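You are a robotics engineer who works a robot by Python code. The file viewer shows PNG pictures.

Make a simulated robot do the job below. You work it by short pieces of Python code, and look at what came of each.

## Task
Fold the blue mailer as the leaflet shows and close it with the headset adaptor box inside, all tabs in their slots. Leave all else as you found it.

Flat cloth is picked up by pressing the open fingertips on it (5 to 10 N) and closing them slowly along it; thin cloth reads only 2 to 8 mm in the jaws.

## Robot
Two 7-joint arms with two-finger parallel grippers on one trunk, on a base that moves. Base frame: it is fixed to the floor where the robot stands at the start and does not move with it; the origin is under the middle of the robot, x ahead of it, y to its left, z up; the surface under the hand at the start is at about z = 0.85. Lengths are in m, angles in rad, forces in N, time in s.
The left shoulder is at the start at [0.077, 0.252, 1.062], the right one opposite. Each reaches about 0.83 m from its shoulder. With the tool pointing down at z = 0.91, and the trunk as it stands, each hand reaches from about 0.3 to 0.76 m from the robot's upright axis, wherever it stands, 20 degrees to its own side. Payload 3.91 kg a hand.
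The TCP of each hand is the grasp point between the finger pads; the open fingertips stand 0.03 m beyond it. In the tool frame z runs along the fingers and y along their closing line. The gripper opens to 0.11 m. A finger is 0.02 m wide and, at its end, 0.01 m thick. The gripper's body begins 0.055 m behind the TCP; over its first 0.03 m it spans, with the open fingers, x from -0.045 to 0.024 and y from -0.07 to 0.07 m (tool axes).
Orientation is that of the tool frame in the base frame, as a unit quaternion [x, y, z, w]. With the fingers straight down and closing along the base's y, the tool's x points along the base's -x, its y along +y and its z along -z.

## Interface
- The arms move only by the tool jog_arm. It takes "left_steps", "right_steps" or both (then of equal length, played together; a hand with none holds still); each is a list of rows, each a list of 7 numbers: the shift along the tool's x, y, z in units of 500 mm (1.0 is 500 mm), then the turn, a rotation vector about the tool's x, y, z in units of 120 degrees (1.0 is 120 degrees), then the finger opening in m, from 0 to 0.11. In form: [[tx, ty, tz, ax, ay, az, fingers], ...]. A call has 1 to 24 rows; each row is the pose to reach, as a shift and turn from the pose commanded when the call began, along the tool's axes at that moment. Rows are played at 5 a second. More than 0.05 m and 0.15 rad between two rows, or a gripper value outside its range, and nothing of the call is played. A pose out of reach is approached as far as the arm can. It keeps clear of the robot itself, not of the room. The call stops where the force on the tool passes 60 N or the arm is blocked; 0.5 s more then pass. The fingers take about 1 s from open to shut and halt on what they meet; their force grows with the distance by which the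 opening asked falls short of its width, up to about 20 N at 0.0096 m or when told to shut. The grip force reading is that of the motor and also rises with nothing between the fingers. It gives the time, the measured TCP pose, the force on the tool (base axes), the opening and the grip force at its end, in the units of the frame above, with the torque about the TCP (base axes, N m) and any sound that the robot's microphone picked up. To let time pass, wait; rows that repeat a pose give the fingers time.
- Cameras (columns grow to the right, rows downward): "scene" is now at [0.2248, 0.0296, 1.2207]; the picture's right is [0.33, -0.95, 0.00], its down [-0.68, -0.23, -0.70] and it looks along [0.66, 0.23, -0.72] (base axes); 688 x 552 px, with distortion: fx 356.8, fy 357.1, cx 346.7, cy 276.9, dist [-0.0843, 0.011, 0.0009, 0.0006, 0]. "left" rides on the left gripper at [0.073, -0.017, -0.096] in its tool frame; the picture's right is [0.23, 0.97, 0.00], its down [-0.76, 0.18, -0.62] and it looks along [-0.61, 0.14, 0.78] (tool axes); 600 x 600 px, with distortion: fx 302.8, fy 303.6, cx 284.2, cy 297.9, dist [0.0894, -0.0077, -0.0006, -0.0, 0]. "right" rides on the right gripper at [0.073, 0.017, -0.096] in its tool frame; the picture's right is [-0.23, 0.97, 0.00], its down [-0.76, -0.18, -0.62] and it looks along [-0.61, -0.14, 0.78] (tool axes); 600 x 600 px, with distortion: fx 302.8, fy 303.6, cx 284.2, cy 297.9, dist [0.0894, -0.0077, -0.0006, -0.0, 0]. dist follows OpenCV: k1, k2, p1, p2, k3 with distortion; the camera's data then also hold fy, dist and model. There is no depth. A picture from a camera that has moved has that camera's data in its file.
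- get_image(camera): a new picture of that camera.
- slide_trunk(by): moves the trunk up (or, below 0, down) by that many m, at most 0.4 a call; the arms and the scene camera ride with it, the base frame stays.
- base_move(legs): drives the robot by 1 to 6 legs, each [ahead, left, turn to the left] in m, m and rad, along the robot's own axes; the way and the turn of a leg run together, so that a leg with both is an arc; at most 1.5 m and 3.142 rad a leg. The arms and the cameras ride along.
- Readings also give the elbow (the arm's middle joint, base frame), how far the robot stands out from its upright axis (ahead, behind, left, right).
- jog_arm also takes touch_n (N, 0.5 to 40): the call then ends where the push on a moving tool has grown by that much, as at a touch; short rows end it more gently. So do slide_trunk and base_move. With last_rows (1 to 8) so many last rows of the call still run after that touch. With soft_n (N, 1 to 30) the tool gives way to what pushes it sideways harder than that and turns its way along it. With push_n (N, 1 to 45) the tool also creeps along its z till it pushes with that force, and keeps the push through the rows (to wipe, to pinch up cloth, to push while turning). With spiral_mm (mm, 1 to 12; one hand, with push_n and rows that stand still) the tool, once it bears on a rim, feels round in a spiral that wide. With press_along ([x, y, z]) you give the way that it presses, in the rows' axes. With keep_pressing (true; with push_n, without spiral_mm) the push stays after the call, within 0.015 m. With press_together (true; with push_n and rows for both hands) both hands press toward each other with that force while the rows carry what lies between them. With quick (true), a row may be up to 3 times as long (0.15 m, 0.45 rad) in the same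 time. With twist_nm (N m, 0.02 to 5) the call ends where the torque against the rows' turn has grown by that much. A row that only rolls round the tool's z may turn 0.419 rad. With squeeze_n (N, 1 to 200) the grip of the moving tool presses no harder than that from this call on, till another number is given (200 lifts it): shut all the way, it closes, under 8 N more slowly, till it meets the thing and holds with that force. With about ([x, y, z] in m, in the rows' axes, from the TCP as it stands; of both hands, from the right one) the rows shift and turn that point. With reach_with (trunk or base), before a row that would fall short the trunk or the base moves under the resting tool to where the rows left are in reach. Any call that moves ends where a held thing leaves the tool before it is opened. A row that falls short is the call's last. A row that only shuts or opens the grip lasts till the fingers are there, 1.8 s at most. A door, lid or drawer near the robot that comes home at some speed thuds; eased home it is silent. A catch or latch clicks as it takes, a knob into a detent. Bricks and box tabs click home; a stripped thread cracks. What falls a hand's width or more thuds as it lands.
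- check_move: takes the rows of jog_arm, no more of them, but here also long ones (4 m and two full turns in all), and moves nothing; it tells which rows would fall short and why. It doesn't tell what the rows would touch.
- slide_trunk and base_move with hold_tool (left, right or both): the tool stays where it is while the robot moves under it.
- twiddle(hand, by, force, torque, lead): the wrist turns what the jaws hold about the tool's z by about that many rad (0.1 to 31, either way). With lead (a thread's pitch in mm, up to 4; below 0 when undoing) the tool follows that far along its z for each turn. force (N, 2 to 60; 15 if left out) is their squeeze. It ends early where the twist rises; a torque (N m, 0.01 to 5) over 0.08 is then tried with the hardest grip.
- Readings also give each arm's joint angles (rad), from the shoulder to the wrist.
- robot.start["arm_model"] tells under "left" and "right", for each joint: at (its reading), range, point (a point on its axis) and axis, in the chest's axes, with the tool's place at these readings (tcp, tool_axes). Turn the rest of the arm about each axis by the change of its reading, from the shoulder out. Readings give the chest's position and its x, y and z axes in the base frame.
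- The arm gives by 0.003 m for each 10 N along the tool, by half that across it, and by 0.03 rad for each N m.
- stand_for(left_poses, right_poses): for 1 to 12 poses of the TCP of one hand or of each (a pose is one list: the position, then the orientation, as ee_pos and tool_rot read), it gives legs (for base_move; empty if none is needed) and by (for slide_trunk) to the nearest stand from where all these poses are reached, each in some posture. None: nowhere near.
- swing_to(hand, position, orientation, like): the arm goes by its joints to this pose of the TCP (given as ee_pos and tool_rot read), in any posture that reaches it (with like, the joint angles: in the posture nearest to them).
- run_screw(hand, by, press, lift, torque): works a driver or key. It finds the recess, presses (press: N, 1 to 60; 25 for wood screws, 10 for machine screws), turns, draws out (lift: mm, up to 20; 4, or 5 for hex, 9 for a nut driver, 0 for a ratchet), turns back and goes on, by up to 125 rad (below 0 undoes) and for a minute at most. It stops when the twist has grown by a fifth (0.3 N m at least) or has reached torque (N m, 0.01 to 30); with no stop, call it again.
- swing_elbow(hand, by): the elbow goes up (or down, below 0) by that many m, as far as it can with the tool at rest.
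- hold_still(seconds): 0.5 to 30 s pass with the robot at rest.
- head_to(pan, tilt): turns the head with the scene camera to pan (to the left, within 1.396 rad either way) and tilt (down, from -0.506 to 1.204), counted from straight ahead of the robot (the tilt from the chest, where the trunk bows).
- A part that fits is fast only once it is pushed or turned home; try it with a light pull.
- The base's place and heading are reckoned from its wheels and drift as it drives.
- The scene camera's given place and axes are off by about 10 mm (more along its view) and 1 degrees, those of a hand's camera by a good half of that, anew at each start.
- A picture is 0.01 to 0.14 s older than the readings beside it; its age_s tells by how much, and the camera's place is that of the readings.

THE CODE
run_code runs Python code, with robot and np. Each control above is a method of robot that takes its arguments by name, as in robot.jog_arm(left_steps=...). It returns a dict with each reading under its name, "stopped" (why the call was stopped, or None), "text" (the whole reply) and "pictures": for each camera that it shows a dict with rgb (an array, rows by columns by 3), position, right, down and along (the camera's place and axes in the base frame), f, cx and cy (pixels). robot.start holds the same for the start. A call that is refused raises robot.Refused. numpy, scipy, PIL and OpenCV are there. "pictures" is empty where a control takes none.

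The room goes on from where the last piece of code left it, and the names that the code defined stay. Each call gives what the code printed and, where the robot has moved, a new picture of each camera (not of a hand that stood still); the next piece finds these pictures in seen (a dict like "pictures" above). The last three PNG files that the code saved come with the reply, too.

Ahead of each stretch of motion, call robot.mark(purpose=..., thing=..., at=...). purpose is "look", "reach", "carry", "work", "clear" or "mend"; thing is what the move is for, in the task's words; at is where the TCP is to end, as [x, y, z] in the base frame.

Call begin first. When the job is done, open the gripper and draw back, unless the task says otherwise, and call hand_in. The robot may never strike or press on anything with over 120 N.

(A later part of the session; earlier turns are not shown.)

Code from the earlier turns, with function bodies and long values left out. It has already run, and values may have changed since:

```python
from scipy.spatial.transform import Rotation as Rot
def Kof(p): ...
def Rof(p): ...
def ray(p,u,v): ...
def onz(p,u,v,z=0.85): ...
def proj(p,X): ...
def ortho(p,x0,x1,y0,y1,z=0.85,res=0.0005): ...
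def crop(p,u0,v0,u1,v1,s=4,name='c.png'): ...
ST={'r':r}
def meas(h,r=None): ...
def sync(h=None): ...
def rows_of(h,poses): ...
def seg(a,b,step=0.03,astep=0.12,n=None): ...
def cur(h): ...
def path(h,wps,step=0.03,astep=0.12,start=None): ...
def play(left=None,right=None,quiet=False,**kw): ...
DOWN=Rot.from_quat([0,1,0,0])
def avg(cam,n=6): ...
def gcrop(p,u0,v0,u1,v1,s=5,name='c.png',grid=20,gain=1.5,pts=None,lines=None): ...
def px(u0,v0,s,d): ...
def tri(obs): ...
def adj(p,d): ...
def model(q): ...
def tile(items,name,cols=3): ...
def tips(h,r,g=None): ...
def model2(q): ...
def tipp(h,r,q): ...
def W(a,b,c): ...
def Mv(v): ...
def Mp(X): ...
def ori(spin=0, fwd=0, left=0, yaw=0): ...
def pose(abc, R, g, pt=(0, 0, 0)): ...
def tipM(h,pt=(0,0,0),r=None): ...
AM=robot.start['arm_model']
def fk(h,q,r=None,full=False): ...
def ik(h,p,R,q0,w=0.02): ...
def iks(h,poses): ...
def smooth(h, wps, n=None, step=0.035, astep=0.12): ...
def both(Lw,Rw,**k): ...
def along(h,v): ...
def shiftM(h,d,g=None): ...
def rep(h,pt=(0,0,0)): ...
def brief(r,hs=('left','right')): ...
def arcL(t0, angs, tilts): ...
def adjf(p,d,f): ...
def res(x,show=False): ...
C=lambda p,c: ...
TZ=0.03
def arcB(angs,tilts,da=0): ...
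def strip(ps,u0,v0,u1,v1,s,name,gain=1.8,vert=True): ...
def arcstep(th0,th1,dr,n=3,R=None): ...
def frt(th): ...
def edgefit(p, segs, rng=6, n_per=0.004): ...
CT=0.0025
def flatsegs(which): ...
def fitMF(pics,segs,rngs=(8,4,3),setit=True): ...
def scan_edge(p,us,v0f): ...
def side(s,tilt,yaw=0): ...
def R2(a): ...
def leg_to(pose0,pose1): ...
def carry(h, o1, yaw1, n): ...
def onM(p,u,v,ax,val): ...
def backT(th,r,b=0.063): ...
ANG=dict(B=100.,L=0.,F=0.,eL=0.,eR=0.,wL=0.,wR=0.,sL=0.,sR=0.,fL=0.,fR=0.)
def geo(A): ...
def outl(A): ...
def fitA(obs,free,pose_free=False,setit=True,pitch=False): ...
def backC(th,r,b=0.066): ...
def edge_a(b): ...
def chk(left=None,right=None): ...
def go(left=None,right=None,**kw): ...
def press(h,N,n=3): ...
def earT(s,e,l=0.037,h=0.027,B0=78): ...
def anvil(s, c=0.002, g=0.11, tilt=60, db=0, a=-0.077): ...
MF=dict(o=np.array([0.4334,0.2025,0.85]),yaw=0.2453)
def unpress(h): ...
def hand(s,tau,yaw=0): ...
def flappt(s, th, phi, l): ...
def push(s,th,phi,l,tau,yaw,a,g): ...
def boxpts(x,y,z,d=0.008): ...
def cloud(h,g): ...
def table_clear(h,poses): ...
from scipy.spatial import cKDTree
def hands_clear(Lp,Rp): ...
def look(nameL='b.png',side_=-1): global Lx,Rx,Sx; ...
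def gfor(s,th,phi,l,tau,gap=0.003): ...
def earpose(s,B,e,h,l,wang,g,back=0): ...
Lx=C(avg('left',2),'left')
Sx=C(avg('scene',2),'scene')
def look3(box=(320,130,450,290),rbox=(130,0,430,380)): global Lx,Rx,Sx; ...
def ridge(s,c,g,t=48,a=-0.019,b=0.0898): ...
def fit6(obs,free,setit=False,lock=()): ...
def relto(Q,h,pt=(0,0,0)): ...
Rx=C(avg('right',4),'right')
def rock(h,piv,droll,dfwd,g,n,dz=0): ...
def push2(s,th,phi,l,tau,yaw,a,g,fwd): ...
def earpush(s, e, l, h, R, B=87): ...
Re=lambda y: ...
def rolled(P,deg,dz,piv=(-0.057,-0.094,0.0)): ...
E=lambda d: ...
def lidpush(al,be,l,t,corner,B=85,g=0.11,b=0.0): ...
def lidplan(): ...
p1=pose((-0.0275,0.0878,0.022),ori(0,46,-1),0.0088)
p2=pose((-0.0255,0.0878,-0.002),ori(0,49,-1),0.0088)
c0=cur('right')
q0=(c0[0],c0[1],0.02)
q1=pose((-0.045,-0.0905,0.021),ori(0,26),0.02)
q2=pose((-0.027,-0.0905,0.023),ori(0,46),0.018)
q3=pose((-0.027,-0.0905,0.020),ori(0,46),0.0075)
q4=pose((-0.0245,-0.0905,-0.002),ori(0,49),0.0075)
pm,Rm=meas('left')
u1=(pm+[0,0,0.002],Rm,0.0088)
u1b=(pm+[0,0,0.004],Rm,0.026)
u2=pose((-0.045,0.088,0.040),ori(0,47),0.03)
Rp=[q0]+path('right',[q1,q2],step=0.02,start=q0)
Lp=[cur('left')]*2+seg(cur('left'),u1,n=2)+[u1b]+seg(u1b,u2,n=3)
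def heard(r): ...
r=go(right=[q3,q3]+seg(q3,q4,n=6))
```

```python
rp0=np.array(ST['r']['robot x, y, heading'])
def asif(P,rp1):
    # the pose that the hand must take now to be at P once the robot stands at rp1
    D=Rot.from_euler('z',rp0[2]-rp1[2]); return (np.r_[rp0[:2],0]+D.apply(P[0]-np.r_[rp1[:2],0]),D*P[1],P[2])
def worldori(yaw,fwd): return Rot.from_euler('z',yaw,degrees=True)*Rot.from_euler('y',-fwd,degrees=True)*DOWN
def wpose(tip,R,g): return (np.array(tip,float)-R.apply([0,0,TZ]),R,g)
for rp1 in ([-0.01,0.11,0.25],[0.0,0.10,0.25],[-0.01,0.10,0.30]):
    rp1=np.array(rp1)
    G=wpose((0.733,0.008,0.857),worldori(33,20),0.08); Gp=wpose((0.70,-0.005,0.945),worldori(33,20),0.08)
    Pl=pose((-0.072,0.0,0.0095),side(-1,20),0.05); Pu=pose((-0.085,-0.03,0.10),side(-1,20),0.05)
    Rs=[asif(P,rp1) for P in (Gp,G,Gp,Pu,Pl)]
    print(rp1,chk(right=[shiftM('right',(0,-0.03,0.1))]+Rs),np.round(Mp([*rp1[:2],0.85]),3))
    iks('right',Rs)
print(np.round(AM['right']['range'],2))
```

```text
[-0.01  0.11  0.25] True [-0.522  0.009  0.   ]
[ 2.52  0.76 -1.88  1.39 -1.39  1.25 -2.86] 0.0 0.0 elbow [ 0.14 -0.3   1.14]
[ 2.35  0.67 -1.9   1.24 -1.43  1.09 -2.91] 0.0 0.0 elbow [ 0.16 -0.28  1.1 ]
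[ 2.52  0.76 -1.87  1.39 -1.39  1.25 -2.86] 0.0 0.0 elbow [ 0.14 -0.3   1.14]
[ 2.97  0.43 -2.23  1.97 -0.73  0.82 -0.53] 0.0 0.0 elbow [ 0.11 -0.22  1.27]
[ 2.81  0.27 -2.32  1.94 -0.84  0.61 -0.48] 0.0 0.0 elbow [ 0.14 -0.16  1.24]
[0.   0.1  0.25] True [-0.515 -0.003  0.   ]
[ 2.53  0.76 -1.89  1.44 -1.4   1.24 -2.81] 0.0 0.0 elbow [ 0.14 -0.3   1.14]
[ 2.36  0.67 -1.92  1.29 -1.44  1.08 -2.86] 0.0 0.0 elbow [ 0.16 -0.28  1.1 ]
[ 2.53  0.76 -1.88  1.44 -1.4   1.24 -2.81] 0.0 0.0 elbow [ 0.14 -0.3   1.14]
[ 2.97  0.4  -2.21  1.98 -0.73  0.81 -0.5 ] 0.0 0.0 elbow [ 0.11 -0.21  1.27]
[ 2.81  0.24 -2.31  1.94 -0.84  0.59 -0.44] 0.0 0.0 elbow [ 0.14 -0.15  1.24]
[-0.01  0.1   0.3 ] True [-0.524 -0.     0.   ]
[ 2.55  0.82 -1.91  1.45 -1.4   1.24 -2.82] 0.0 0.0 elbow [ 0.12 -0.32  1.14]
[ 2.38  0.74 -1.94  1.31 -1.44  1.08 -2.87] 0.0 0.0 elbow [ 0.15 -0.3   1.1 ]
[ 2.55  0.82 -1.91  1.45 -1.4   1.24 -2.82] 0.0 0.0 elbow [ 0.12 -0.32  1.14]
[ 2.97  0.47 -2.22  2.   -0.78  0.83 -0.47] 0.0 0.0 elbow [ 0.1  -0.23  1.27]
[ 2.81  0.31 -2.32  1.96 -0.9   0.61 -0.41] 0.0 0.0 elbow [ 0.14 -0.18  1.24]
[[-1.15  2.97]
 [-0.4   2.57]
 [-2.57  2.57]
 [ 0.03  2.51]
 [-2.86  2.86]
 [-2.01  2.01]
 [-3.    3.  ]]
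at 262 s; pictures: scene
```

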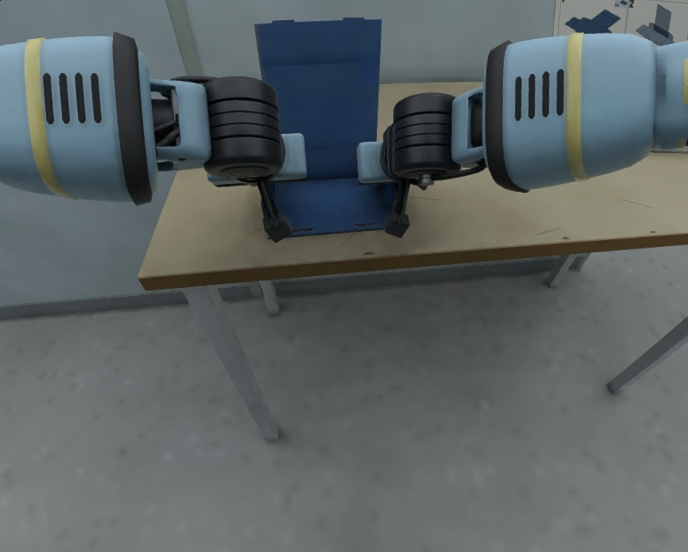

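```python
rp1=np.array([-0.005,0.10,0.27])
Gp=wpose((0.695,-0.008,0.945),worldori(31,20),0.085)
waitL=pose((0.02,0.19,0.19),ori(0,5),0.11)
pm,Rm=meas('right'); u1=(pm+[0,0,0.002],Rm,0.0075); u1b=(pm+[0,0,0.005],Rm,0.028)
r=go(right=seg(cur('right'),u1,n=2)+[u1b])
u2=pose((-0.065,-0.095,0.085),ori(0,42),0.04)
l2=pose((-0.075,0.10,0.09),ori(0,42),0.04)
B_=both([l2,asif(waitL,rp1)],[u2,asif(Gp,rp1)],step=0.03)
print(len(B_['left']),hands_clear(B_['left'],B_['right']).min())
robot.mark(purpose='clear',thing="blue mailer",at=[float(x) for x in B_['right'][-1][0]])
r=go(**B_)
leg=leg_to(np.array(ST['r']['robot x, y, heading']),rp1); print(leg)
Sx=C(avg('scene',3),'scene')
gcrop(Sx,230,0,688,290,2.5,'a.png',gain=1.6,lines=outl(ANG))
```

```text
right tip mm [-25.5 -89.5  20.8] err [ 1.1 -0.3  0.3] aerr [ 0.005  0.004 -0.   ] F [-0.   0.2  0. ] T [-0.    0.03  0.02] open 0.0277 gf 0.1
  t 262.9 []
12 0.038
left tip mm [-175.9  176.8  193.2] err [ 1.7 -1.1  3.2] aerr [ 0.017  0.006 -0.006] F [ 1.  -1.4  0.7] T [ 0.01 -0.04 -0.02] open 0.1099 gf 0.1
right tip mm [-133.6 -301.6   93.9] err [ 0.1  0.  -1.1] aerr [ 0.006  0.004 -0.002] F [1.1 0.2 0.2] T [ 0.03 -0.01  0.03] open 0.0855 gf 0.1
  t 265.8 []
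[0.22278105201454368, -0.0563186793180374, 0.14500000000000002]
at 266 s; pictures: scene, right, left, a.png
```

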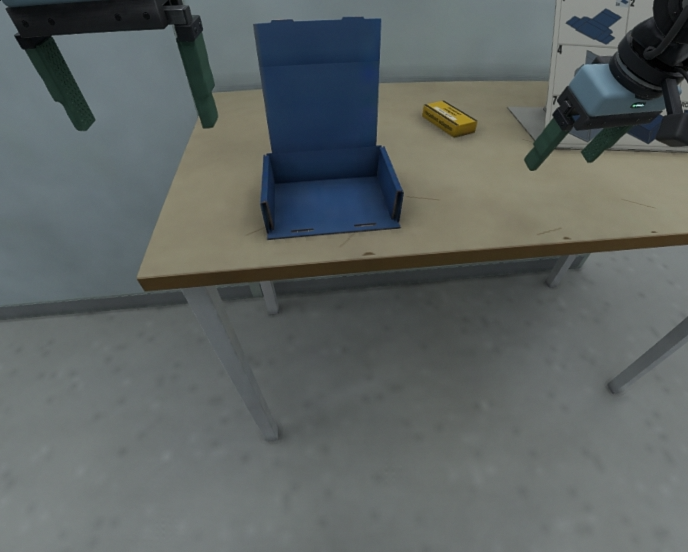

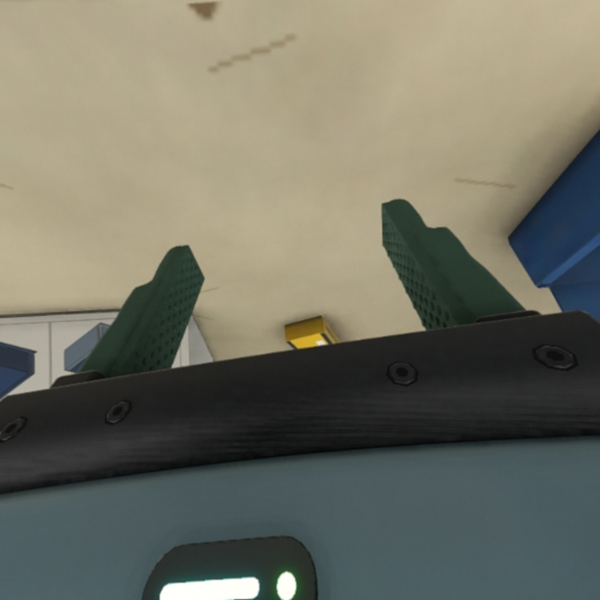

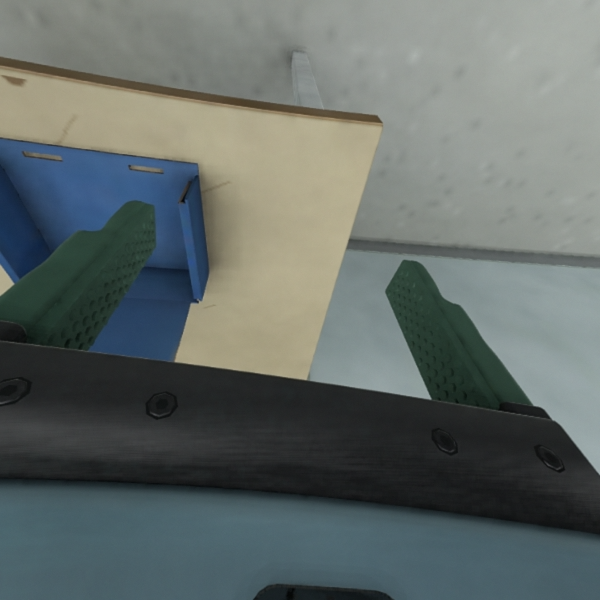

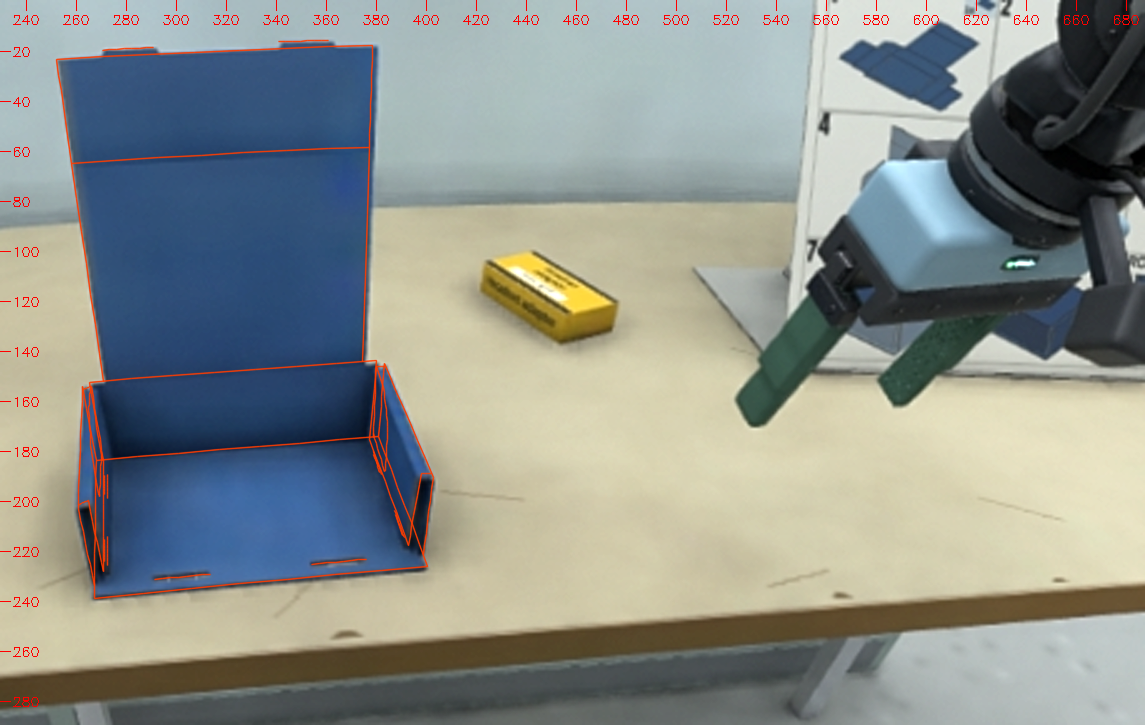

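```python
robot.mark(purpose='reach',thing="headset adaptor box",at=[float(x) for x in Gp[0]])
r=robot.base_move(legs=[leg]); ST['r']=r; sync(); print(r['stopped'],r['robot x, y, heading'],heard(r)); rep('left'); rep('right')
Rx=C(avg('right',2),'right'); Lx=C(avg('left',2),'left'); Sx=C(avg('scene',3),'scene')
gcrop(Sx,200,0,688,400,2.2,'a.png',gain=1.6,lines=outl(ANG))
gcrop(Rx,130,100,470,380,3.5,'b.png',gain=1.3)
```

```text
None [-0.0083, 0.0999, 0.266] []
left tip [ 25.9 187.6 192.8] F(M) [-0.4  0.2  0.5] T(M) [-0.05  0.    0.03] open 0.1099
right tip [ 134.  -279.1   94.9] F(M) [-0.4  1.3 -0.3] T(M) [-0.01  0.03  0.02] open 0.0855
at 268 s; pictures: scene, right, left, a.png, b.png
```

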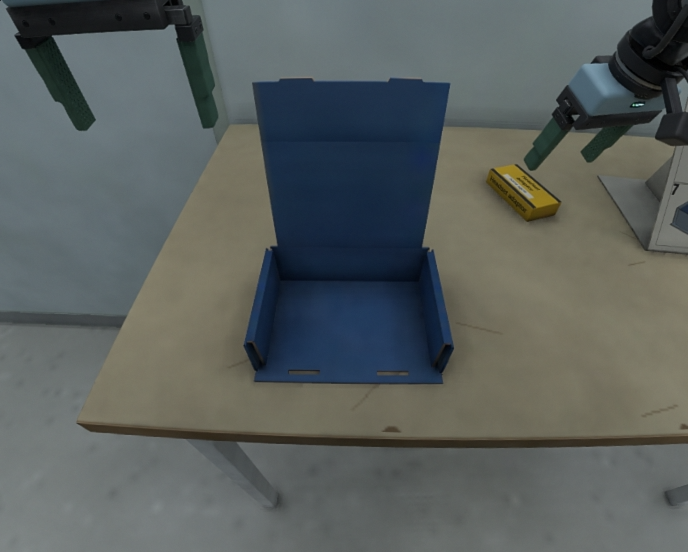

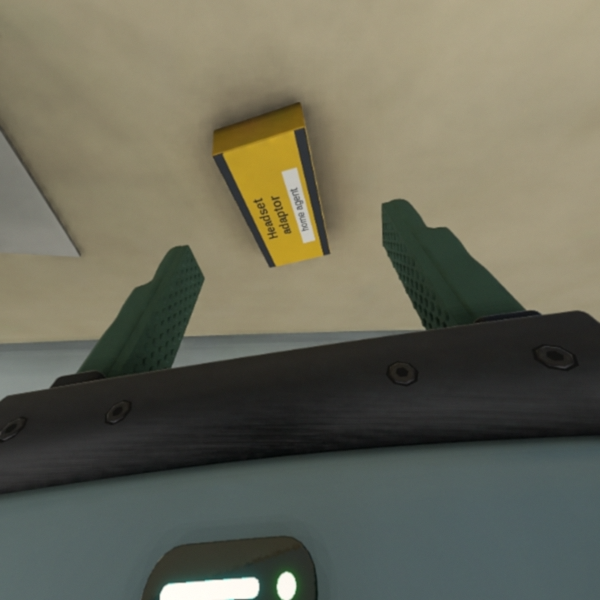

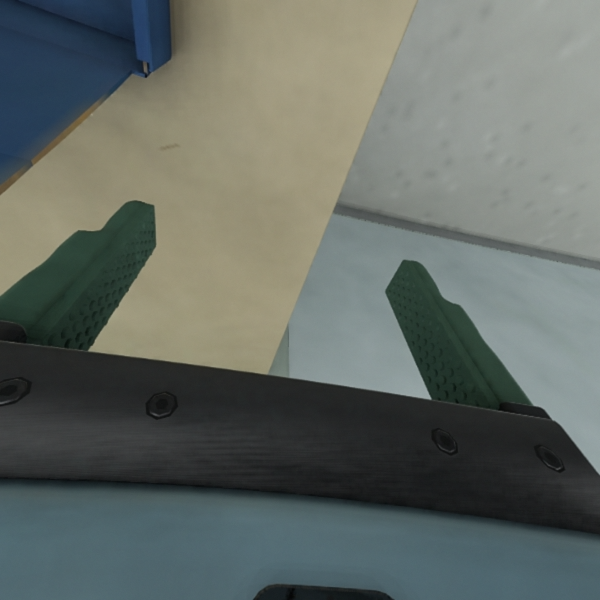

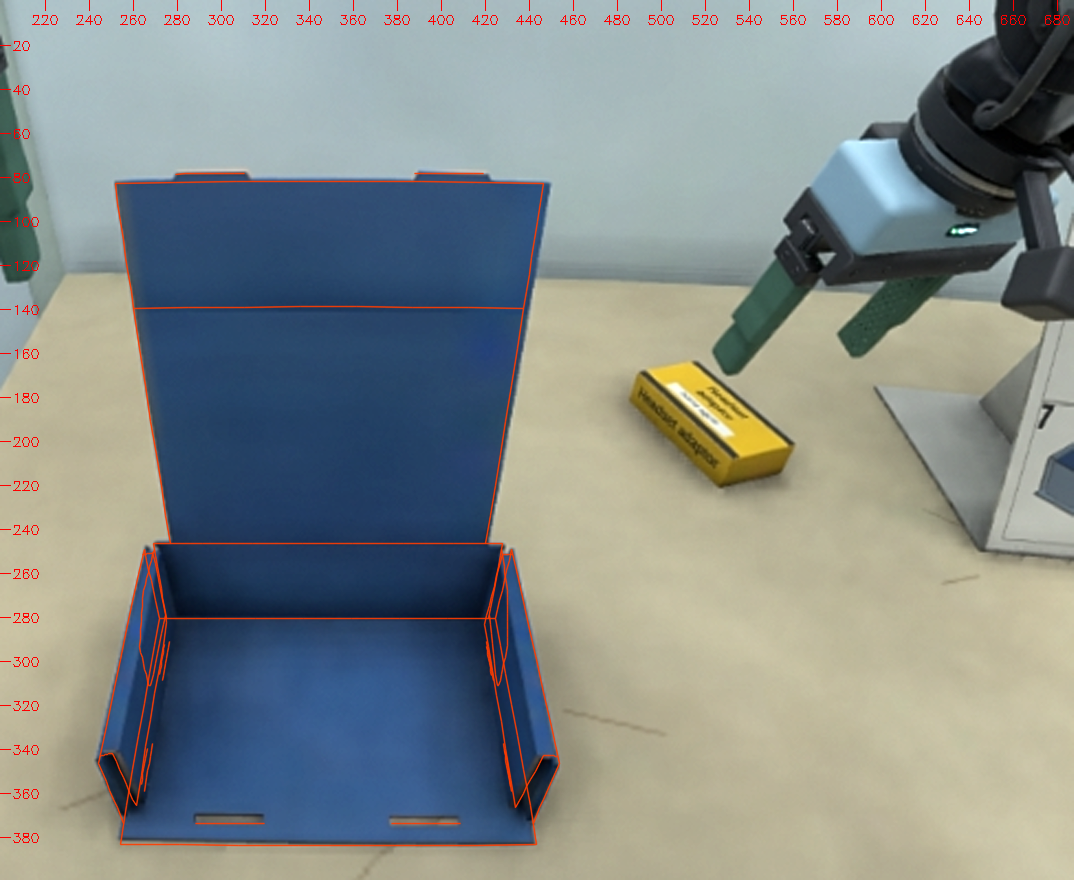

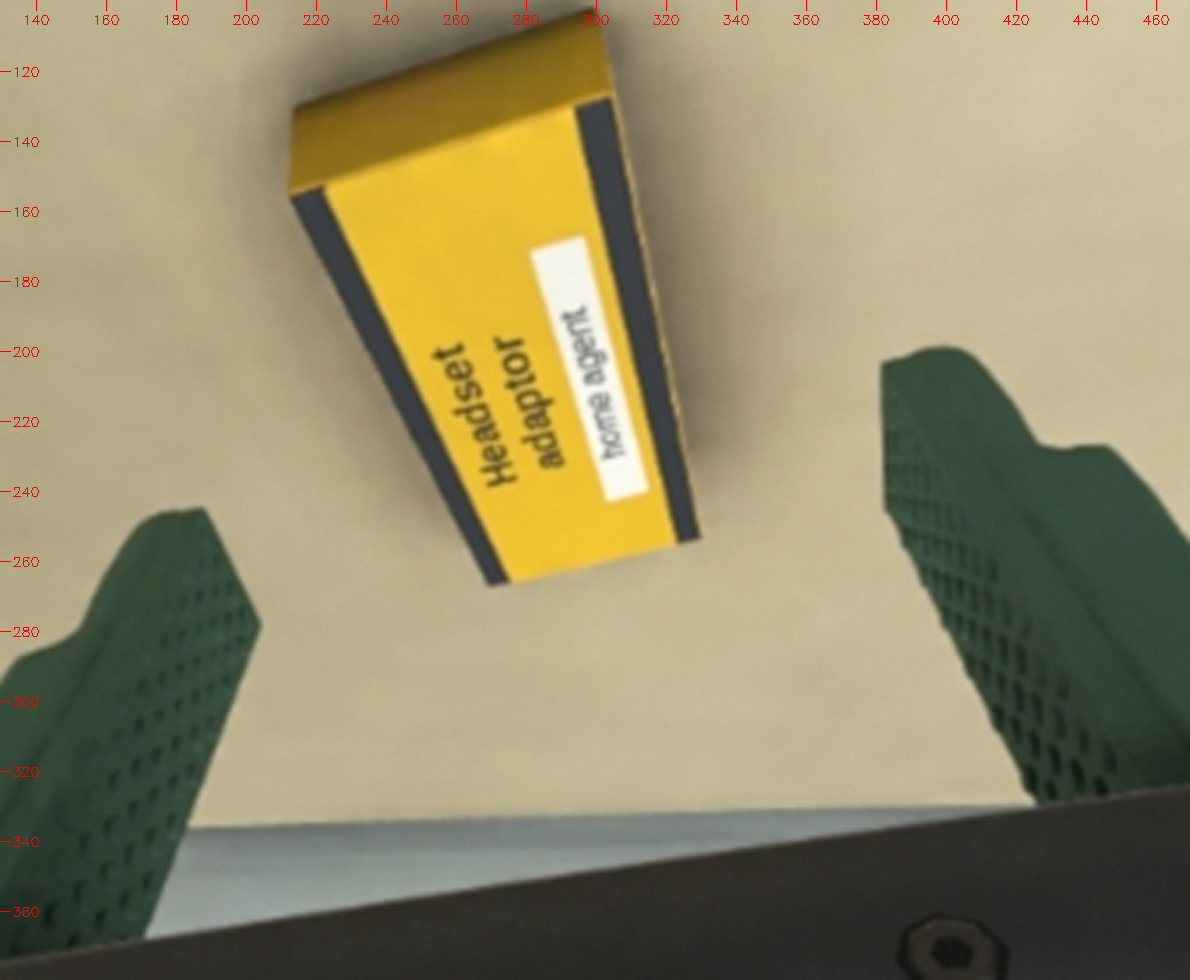

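```python
cs=np.array([onz(Rx,u,v,0.875) for u,v in ((212,155.5),(304.5,126),(330,253),(269.5,267))]); print(np.round(cs,4))
print('bottom',np.round([onz(Rx,u,v,0.85) for u,v in ((213.5,130),(300,101.5))],4))
cs2=np.array([onz(Sx,u,v,0.875) for u,v in ((561,200.7),(534.5,207.7),(490,168),(516,163.5))]); print(np.round(cs2,4))
bc=cs.mean(0); ax=(cs[2]+cs[3]-cs[0]-cs[1]); byaw=np.degrees(np.arctan2(ax[1],ax[0])); print(bc,byaw,np.linalg.norm(ax)/2,np.linalg.norm(cs[0]-cs[1]),cs2.mean(0))
gcrop(Sx,235,230,470,395,5,'a.png',gain=2.2)
gcrop(Sx,240,65,465,260,5,'b.png',gain=2.0)
```

```text
[[ 0.7094 -0.0423  0.875 ]
 [ 0.6798  0.0032  0.875 ]
 [ 0.771   0.0626  0.875 ]
 [ 0.8002  0.0173  0.875 ]]
bottom [[ 0.7094 -0.0422  0.85  ]
 [ 0.68    0.0034  0.85  ]]
[[ 0.7098 -0.0439  0.875 ]
 [ 0.6804 -0.0019  0.875 ]
 [ 0.772   0.0596  0.875 ]
 [ 0.7994  0.0159  0.875 ]]
[0.7401 0.0102 0.875 ] 33.16208635180232 0.10870231144036674 0.05424993341443917 [0.7404 0.0074 0.875 ]
at 268 s; pictures: a.png, b.png
```

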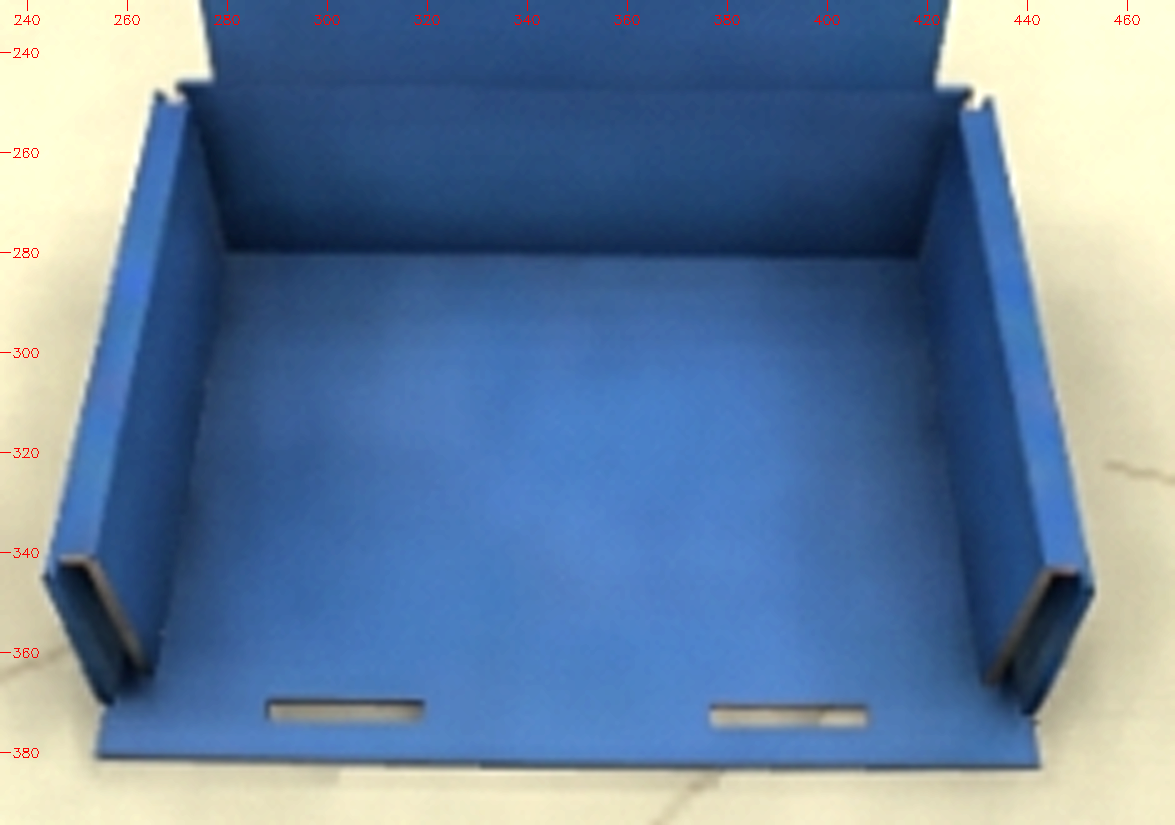

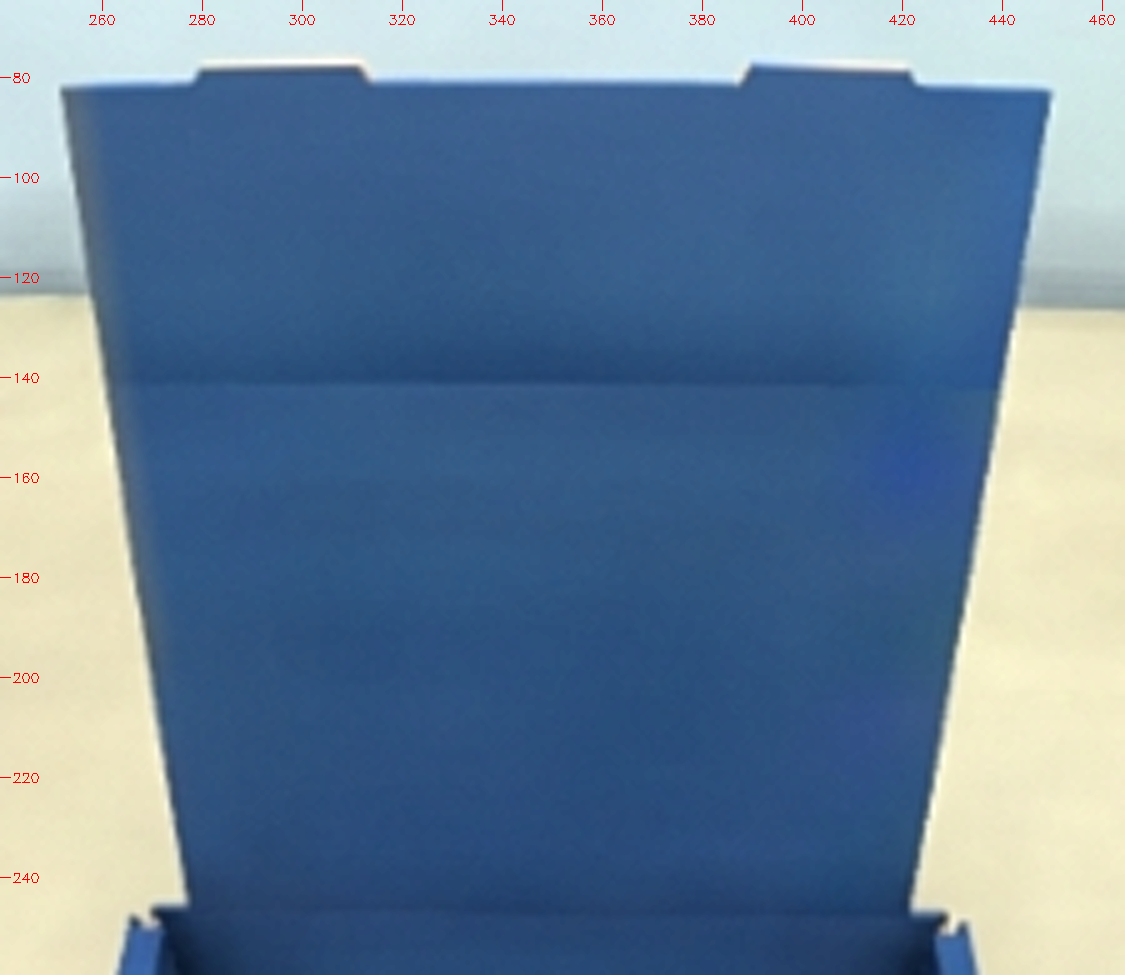

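```python
ANG.update(B=85,L=0,F=0,wL=90,wR=90,sL=88,sR=88,fL=90,fR=90)
obsS={'L_bN':(254,380.6),'R_bN':(442.6,382.7),'L_fso':(288,372.3),'L_fsi':(319.3,372.4),'R_fsi':(376.5,373),'R_fso':(408.3,373.3),'L_lF':(252,82.3),'R_lF':(449.7,82.8),'L_lr':(277,246),'R_lr':(421.7,247),'L_sh':(270.3,246),'R_sh':(428.7,247.3),'L_wNO':(245,345),'R_wNO':(451.7,347),'L_lc':(260.3,141),'R_lc':(439.3,142)}
Q=fit6([(Sx,obsS)],['B','L'],lock=(2,4,5),setit=True)
def lidcloud(A=None):
    P=geo(A or ANG); out=[]
    for k0,k1 in (('bc','sh'),('lr','lc'),('lc','lF')):
        for u in np.linspace(0,1,25):
            for v in np.linspace(0,1,25): out.append((P['L_'+k0]*(1-u)+P['L_'+k1]*u)*v+(P['R_'+k0]*(1-u)+P['R_'+k1]*u)*(1-v))
    for s_ in (1,-1):
        for a in np.linspace(-0.124,0,30):
            for c in np.linspace(0,0.056,12):
                for b in (0.0845,0.0955): out.append([a,s_*b,c])
    return np.array([W(*p) for p in out])
def mclear(h,poses,extra=None,keys=None):
    T=cKDTree(lidcloud()); o=[]
    for p,R,g in poses:
        X=np.vstack([v for k,v in cloud(h,g).items() if not keys or k in keys]+([extra] if extra is not None else [])); o.append(T.query(R.apply(X)+p)[0].min())
    return np.round(o,3)
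ud=np.array([np.cos(np.radians(byaw)),np.sin(np.radians(byaw)),0])
for tl in (0,5,10):
    G=wpose(np.r_[bc[:2],0.8575]-0.008*ud,worldori(byaw,tl),0.085); print(tl,chk(right=[(G[0]+[0,0,0.04],G[1],0.085),G,(G[0]+[-0.03,0,0.08],G[1],0.085)]))
```

```text
{'B': 85.6, 'L': -0.6, 'da': 1.2, 'db': -0.7, 'dc': 0.0, 'yaw': -0.7, 'pitch': -0.0, 'roll': 0.0} res [-0.4  0.5  0.1  0.5  0.  -0.3  0.   0.1  0.3  0.1 -0.  -0.   0.2  1.4 -0.9  1.7  0.6  0.1 -0.6  0.2 -0.4  0.1  0.2  0.  -1.  -0.8  1.2 -0.7  0.5
 -0.7  0.1 -0.7]
CHECK: right hand would fall short: row 1, 2 (row 1: joint 7 at its end (1 is at the shoulder); short by 0.012 m and 0.052 rad; another posture of the arm reaches the last pose; with reach_with the robot looks for a place from which the rows are in reach)
0 False
5 True
10 True
at 268 s; pictures: scene
```

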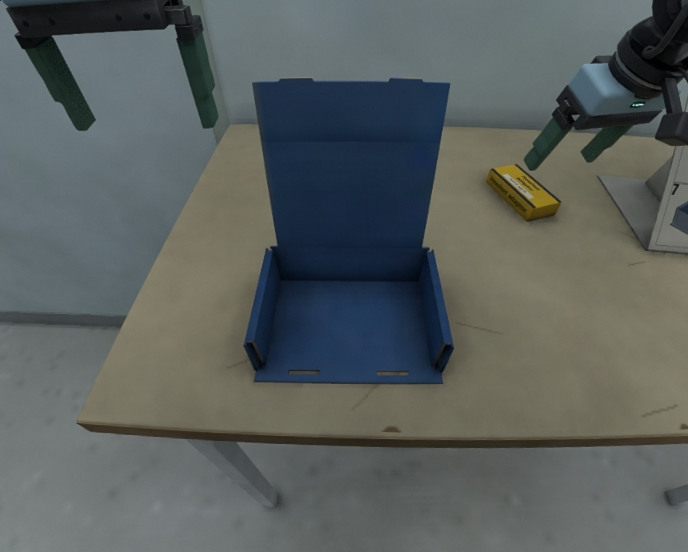

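```python
tl=8
G=wpose(np.r_[bc[:2],0.8575]-0.008*ud,worldori(byaw-0.5,tl),0.078)
Gup=(G[0]+[0,0,0.03]-0.006*ud,G[1],0.083)
Rb_=Rot.from_euler('z',byaw,degrees=True); boxpts_w=Rb_.apply(boxpts((-0.0545,0.0545),(-0.027,0.027),(0,0.025),0.006))+np.r_[bc[:2],0.85]
boxT=G[1].inv().apply(boxpts_w-G[0])
def boxpose(abc,yawdeg,g):
    # hand pose that puts the middle of the box's bottom at abc, its long axis at yawdeg in the mailer's frame
    D=Rot.from_euler('z',MF['yaw']+np.radians(yawdeg-byaw)); return (W(*abc)+D.apply(G[0]-np.r_[bc[:2],0.85]),D*G[1],g)
gq=0.047; b0=Mp(np.r_[bc[:2],0.85]); y0=byaw-np.degrees(MF['yaw']); print(b0,y0)
cw=[boxpose((b0[0]-0.035,b0[1]+0.004,0.045),y0-6,gq),boxpose((-0.02,-0.235,0.078),-35,gq),boxpose((-0.088,-0.12,0.080),-72,gq),boxpose((-0.076,-0.005,0.070),-90,gq),boxpose((-0.070,0.0,0.012),-90,gq),boxpose((-0.070,0,0.003),-90,gq)]
Pc=path('right',cw,step=0.025,start=(G[0],G[1],gq))
print(mclear('right',Pc,boxT),hands_clear([cur('left')],Pc).min(),chk(right=[Gup,G]+Pc))
robot.mark(purpose='reach',thing="headset adaptor box",at=[float(x) for x in G[0]])
r=go(right=smooth('right',[Gup,G],step=0.025))
look3(); gcrop(Rx,100,50,500,380,2.8,'b.png',gain=1.3); gcrop(Sx,440,100,640,260,5,'a.png',gain=1.5)
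```

```text
[ 0.1827 -0.2684  0.    ] 19.643755122390264
[0.157 0.148 0.14  0.124 0.11  0.098 0.088 0.08  0.076 0.074 0.074 0.059 0.047 0.032 0.023 0.024 0.024 0.022 0.02  0.018 0.016 0.017 0.013 0.01
 0.006 0.006] 0.022 True
right tip mm [ 175.5 -271.5    6.4] err [ 0.5 -0.6 -1.1] aerr [0.004 0.004 0.002] F [ 0.4  0.1 -0.7] T [ 0.02 -0.01  0.  ] open 0.0777 gf 0.0
  t 269.8 []
at 270 s; pictures: scene, right, b.png, a.png
```

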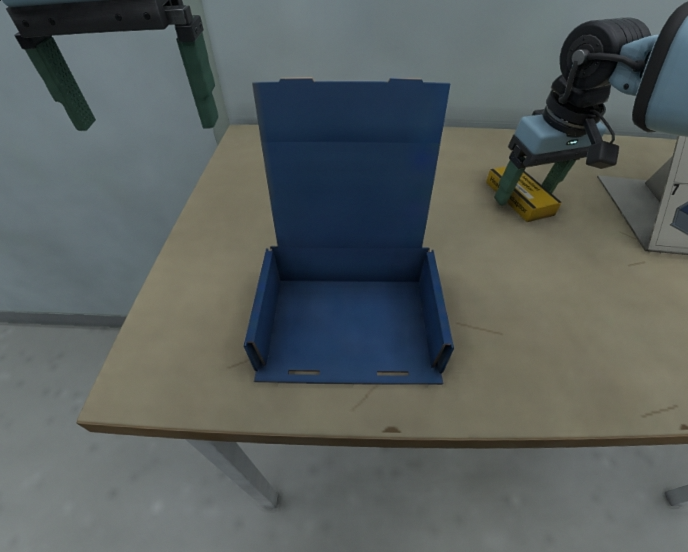

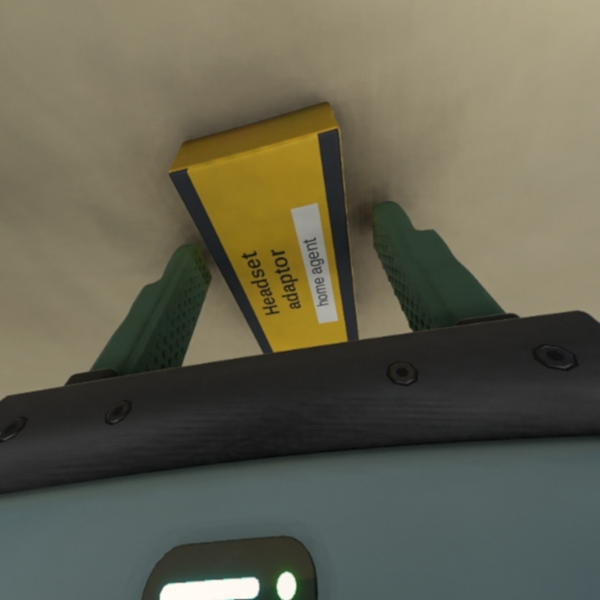

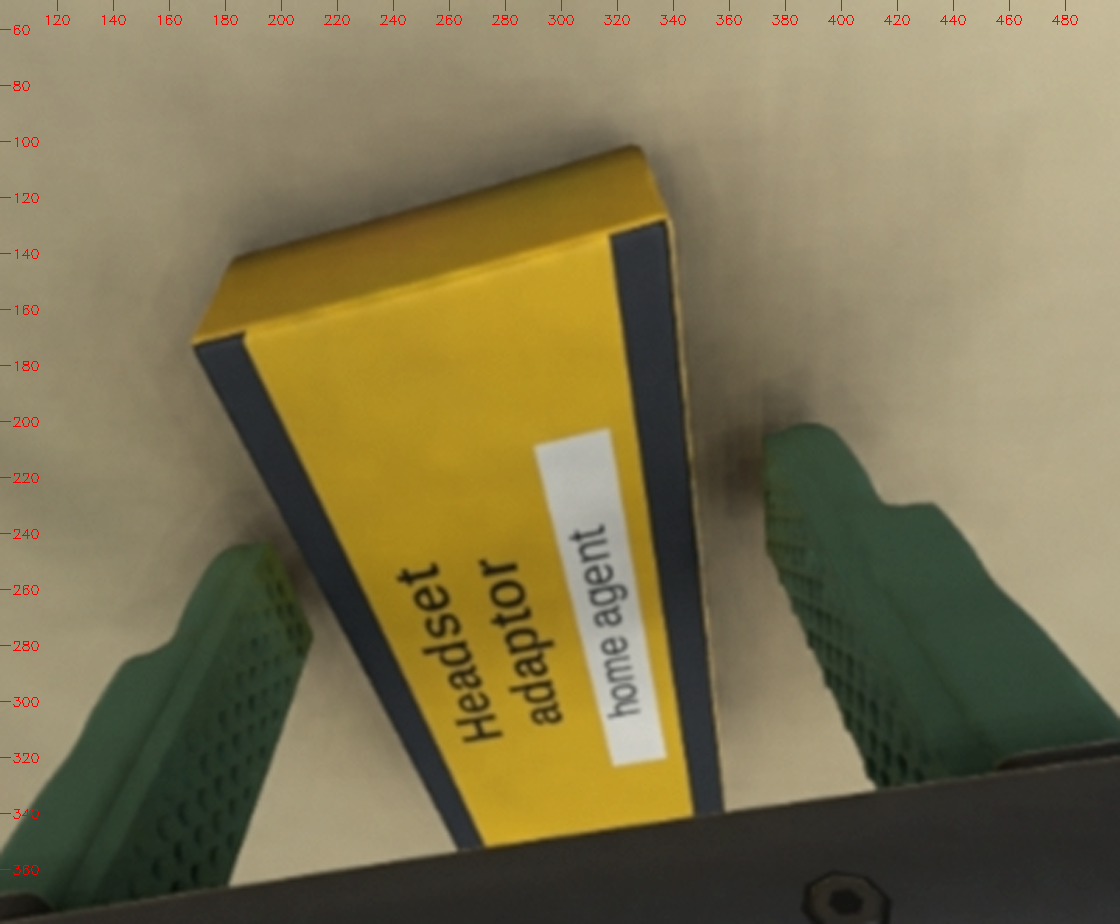

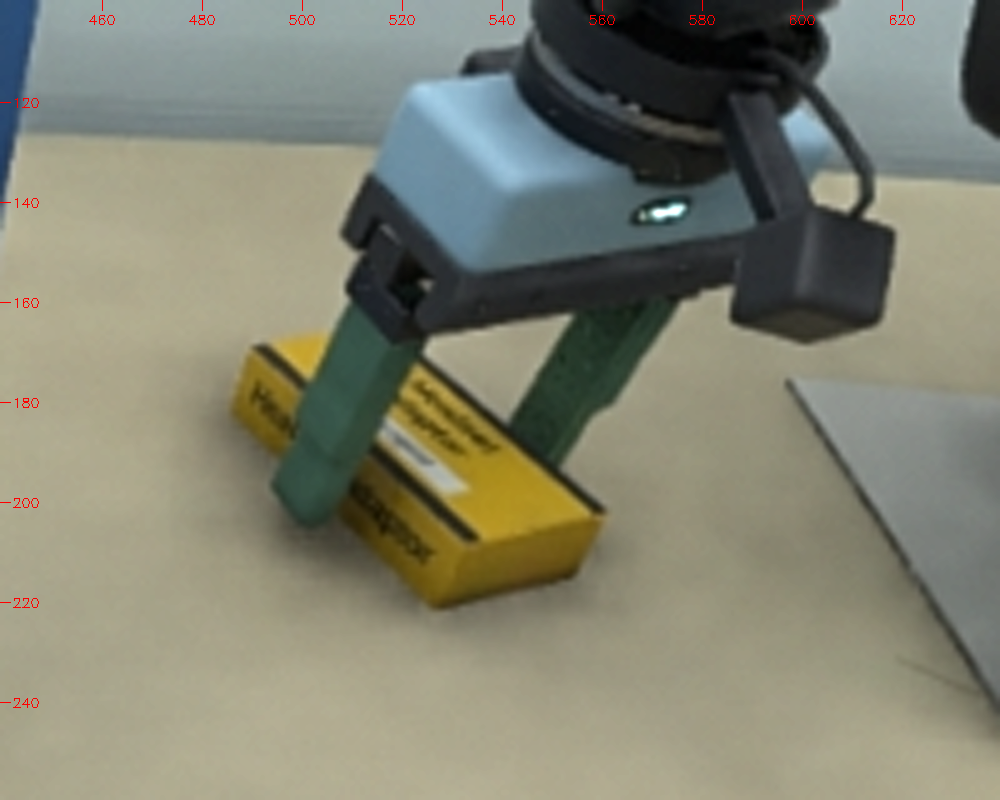

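```python
r=go(right=[(G[0],G[1],gq)]*2)
assert 0.049<r['right_opening']<0.056
cw=[boxpose((b0[0]-0.030,b0[1]+0.003,0.045),y0-5,gq),boxpose((-0.02,-0.235,0.080),-35,gq),boxpose((-0.090,-0.125,0.082),-72,gq),boxpose((-0.079,-0.005,0.072),-90,gq),boxpose((-0.073,0.0,0.014),-90,gq)]
Pc=smooth('right',cw,step=0.028); print(len(Pc),mclear('right',Pc,boxT).min())
robot.mark(purpose='carry',thing="headset adaptor box",at=[float(x) for x in boxpose((-0.073,0,0.003),-90,gq)[0]])
r=go(right=Pc)
look3(); gcrop(Sx,200,65,500,400,3,'a.png',gain=1.8); gcrop(Rx,0,0,600,380,2,'b.png',gain=1.5)
```

```text
right tip mm [ 175.4 -271.7    6.4] err [ 0.3 -0.9 -1.1] aerr [ 0.007  0.002 -0.   ] F [ 0.  -0.7 -0.5] T [ 0.    0.   -0.03] open 0.0546 gf 12.2
  t 270.9 []
25 0.009
right tip mm [ -49.3 -191.9   88.4] err [-0.4  0.4  0.2] aerr [-0.004  0.002  0.002] F [-0.5 -1.  -0.4] T [0.02 0.04 0.04] open 0.0546 gf 12.4
  t 274.0 []
right tip mm [-73.3   8.7  21.2] err [-0.3  0.6 -0.3] aerr [0.002 0.    0.003] F [0.  0.2 0.4] T [ 0.02 -0.05 -0.01] open 0.0546 gf 12.4
  t 276.9 []
at 277 s; pictures: scene, right, a.png, b.png
```

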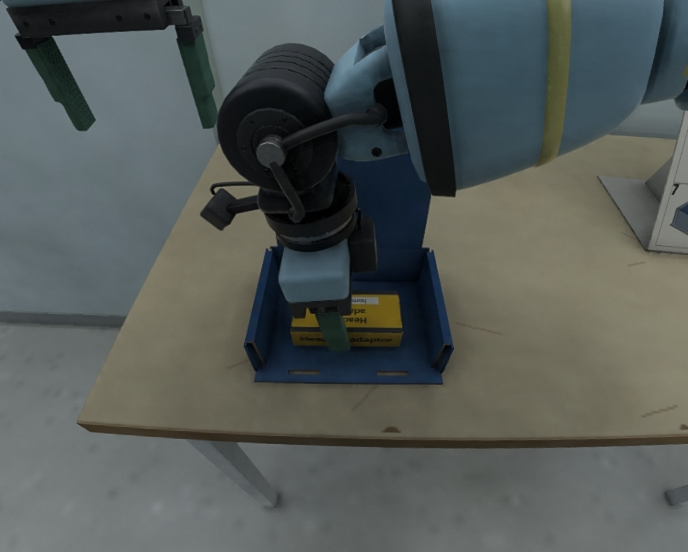

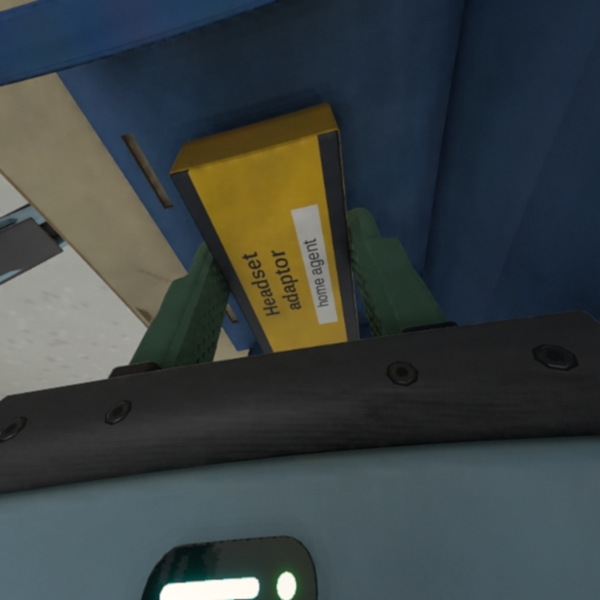

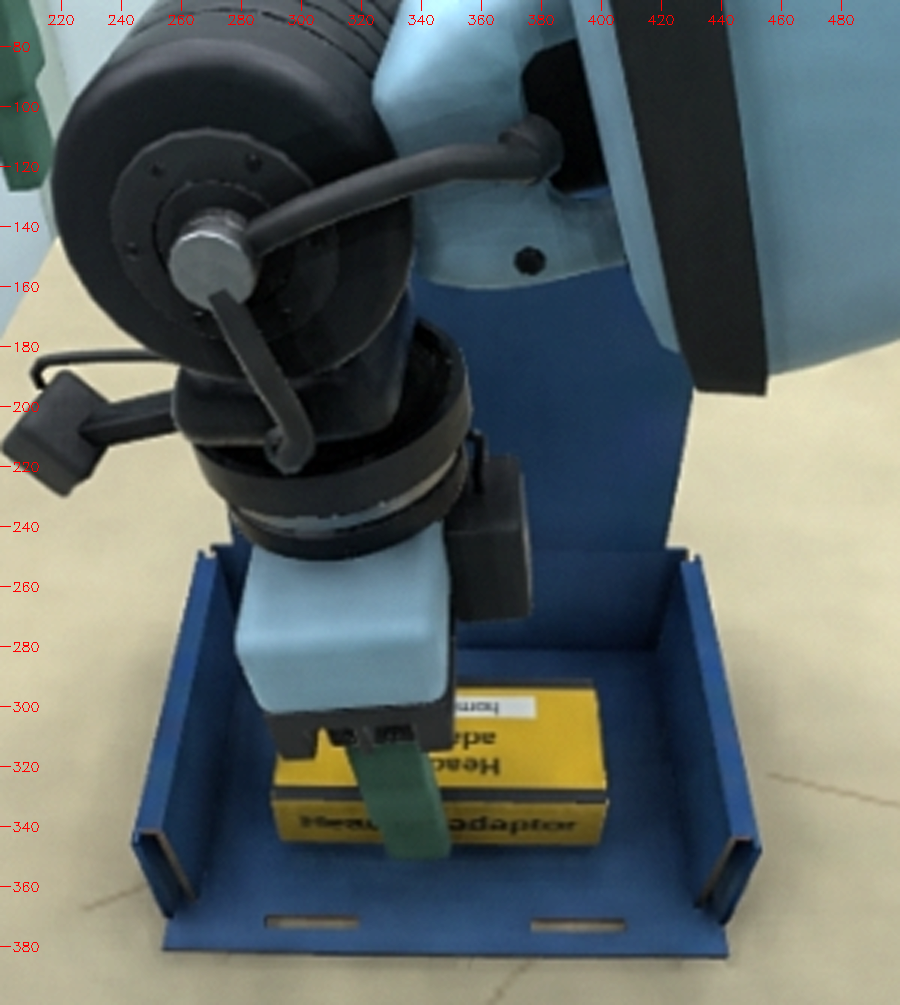

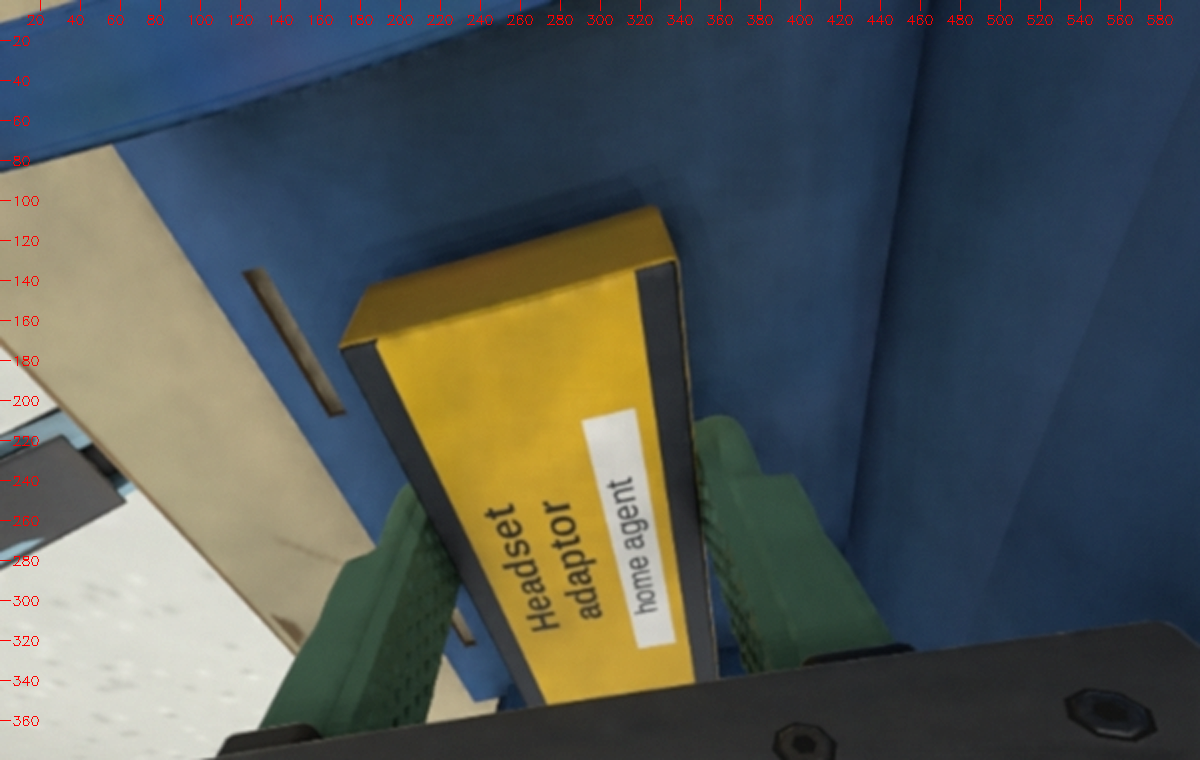

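```python
Pd=boxpose((-0.073,0,0.0012),-90,gq)
r=go(right=seg(cur('right'),Pd,n=3)+[(Pd[0],Pd[1],0.067)])
Bl=85.3
aL=lambda c:(c-CT)/np.tan(np.radians(Bl))
rw=[(Pd[0]+[0,0,0.05],Pd[1],0.067),pose((-0.078,-0.06,0.105),side(-1,18),0.06),pose((-0.05,-0.125,0.16),side(-1,48),0.045),pose((aL(0.17),-0.108,0.174),side(-1,60),0.036)]
lw=[pose((0.04,0.17,0.205),ori(0,4),0.11),pose((0.046,0.004,0.214),ori(0,3),0.11)]
Rp=smooth('right',rw,step=0.028); n=len(Rp); Lp=smooth('left',lw,step=0.028); Lp=[cur('left')]*(n-len(Lp)+1)+Lp
print(n,len(Lp),hands_clear(Lp,Rp).min(),mclear('right',Rp),mclear('left',Lp).min())
robot.mark(purpose='reach',thing="mailer's lid",at=[float(x) for x in rw[-1][0]])
r=go(left=Lp,right=Rp)
look3(); gcrop(Sx,180,0,560,400,2.6,'a.png',gain=1.8,lines=outl(ANG)); gcrop(Rx,100,0,500,380,2.6,'b.png',gain=1.5)
```

```text
right tip mm [-73.1   7.2   8.3] err [-0.1 -0.9 -0.4] aerr [ 0.004 -0.001 -0.004] F [-0.7 -0.3 -0.3] T [ 0.05  0.02 -0.01] open 0.0674 gf 0.1
  t 278.0 []
15 16 0.022 [0.01  0.011 0.013 0.015 0.017 0.019 0.021 0.018 0.033 0.039 0.043 0.044 0.031 0.026 0.027] 0.011
left tip mm [ 45.5   4.  215.7] err [-0.6 -0.1  1.7] aerr [ 0.002 -0.002  0.001] F [-0.7  0.6  0.2] T [ 0.02 -0.01  0.  ] open 0.1099 gf 0.0
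right tip mm [  14.5 -108.6  174.7] err [ 0.7 -0.5  0.8] aerr [-0.002 -0.001  0.001] F [-1.1  0.3  0.3] T [-0.05  0.01  0.02] open 0.0364 gf 0.0
  t 281.7 []
at 282 s; pictures: scene, right, left, a.png, b.png
```

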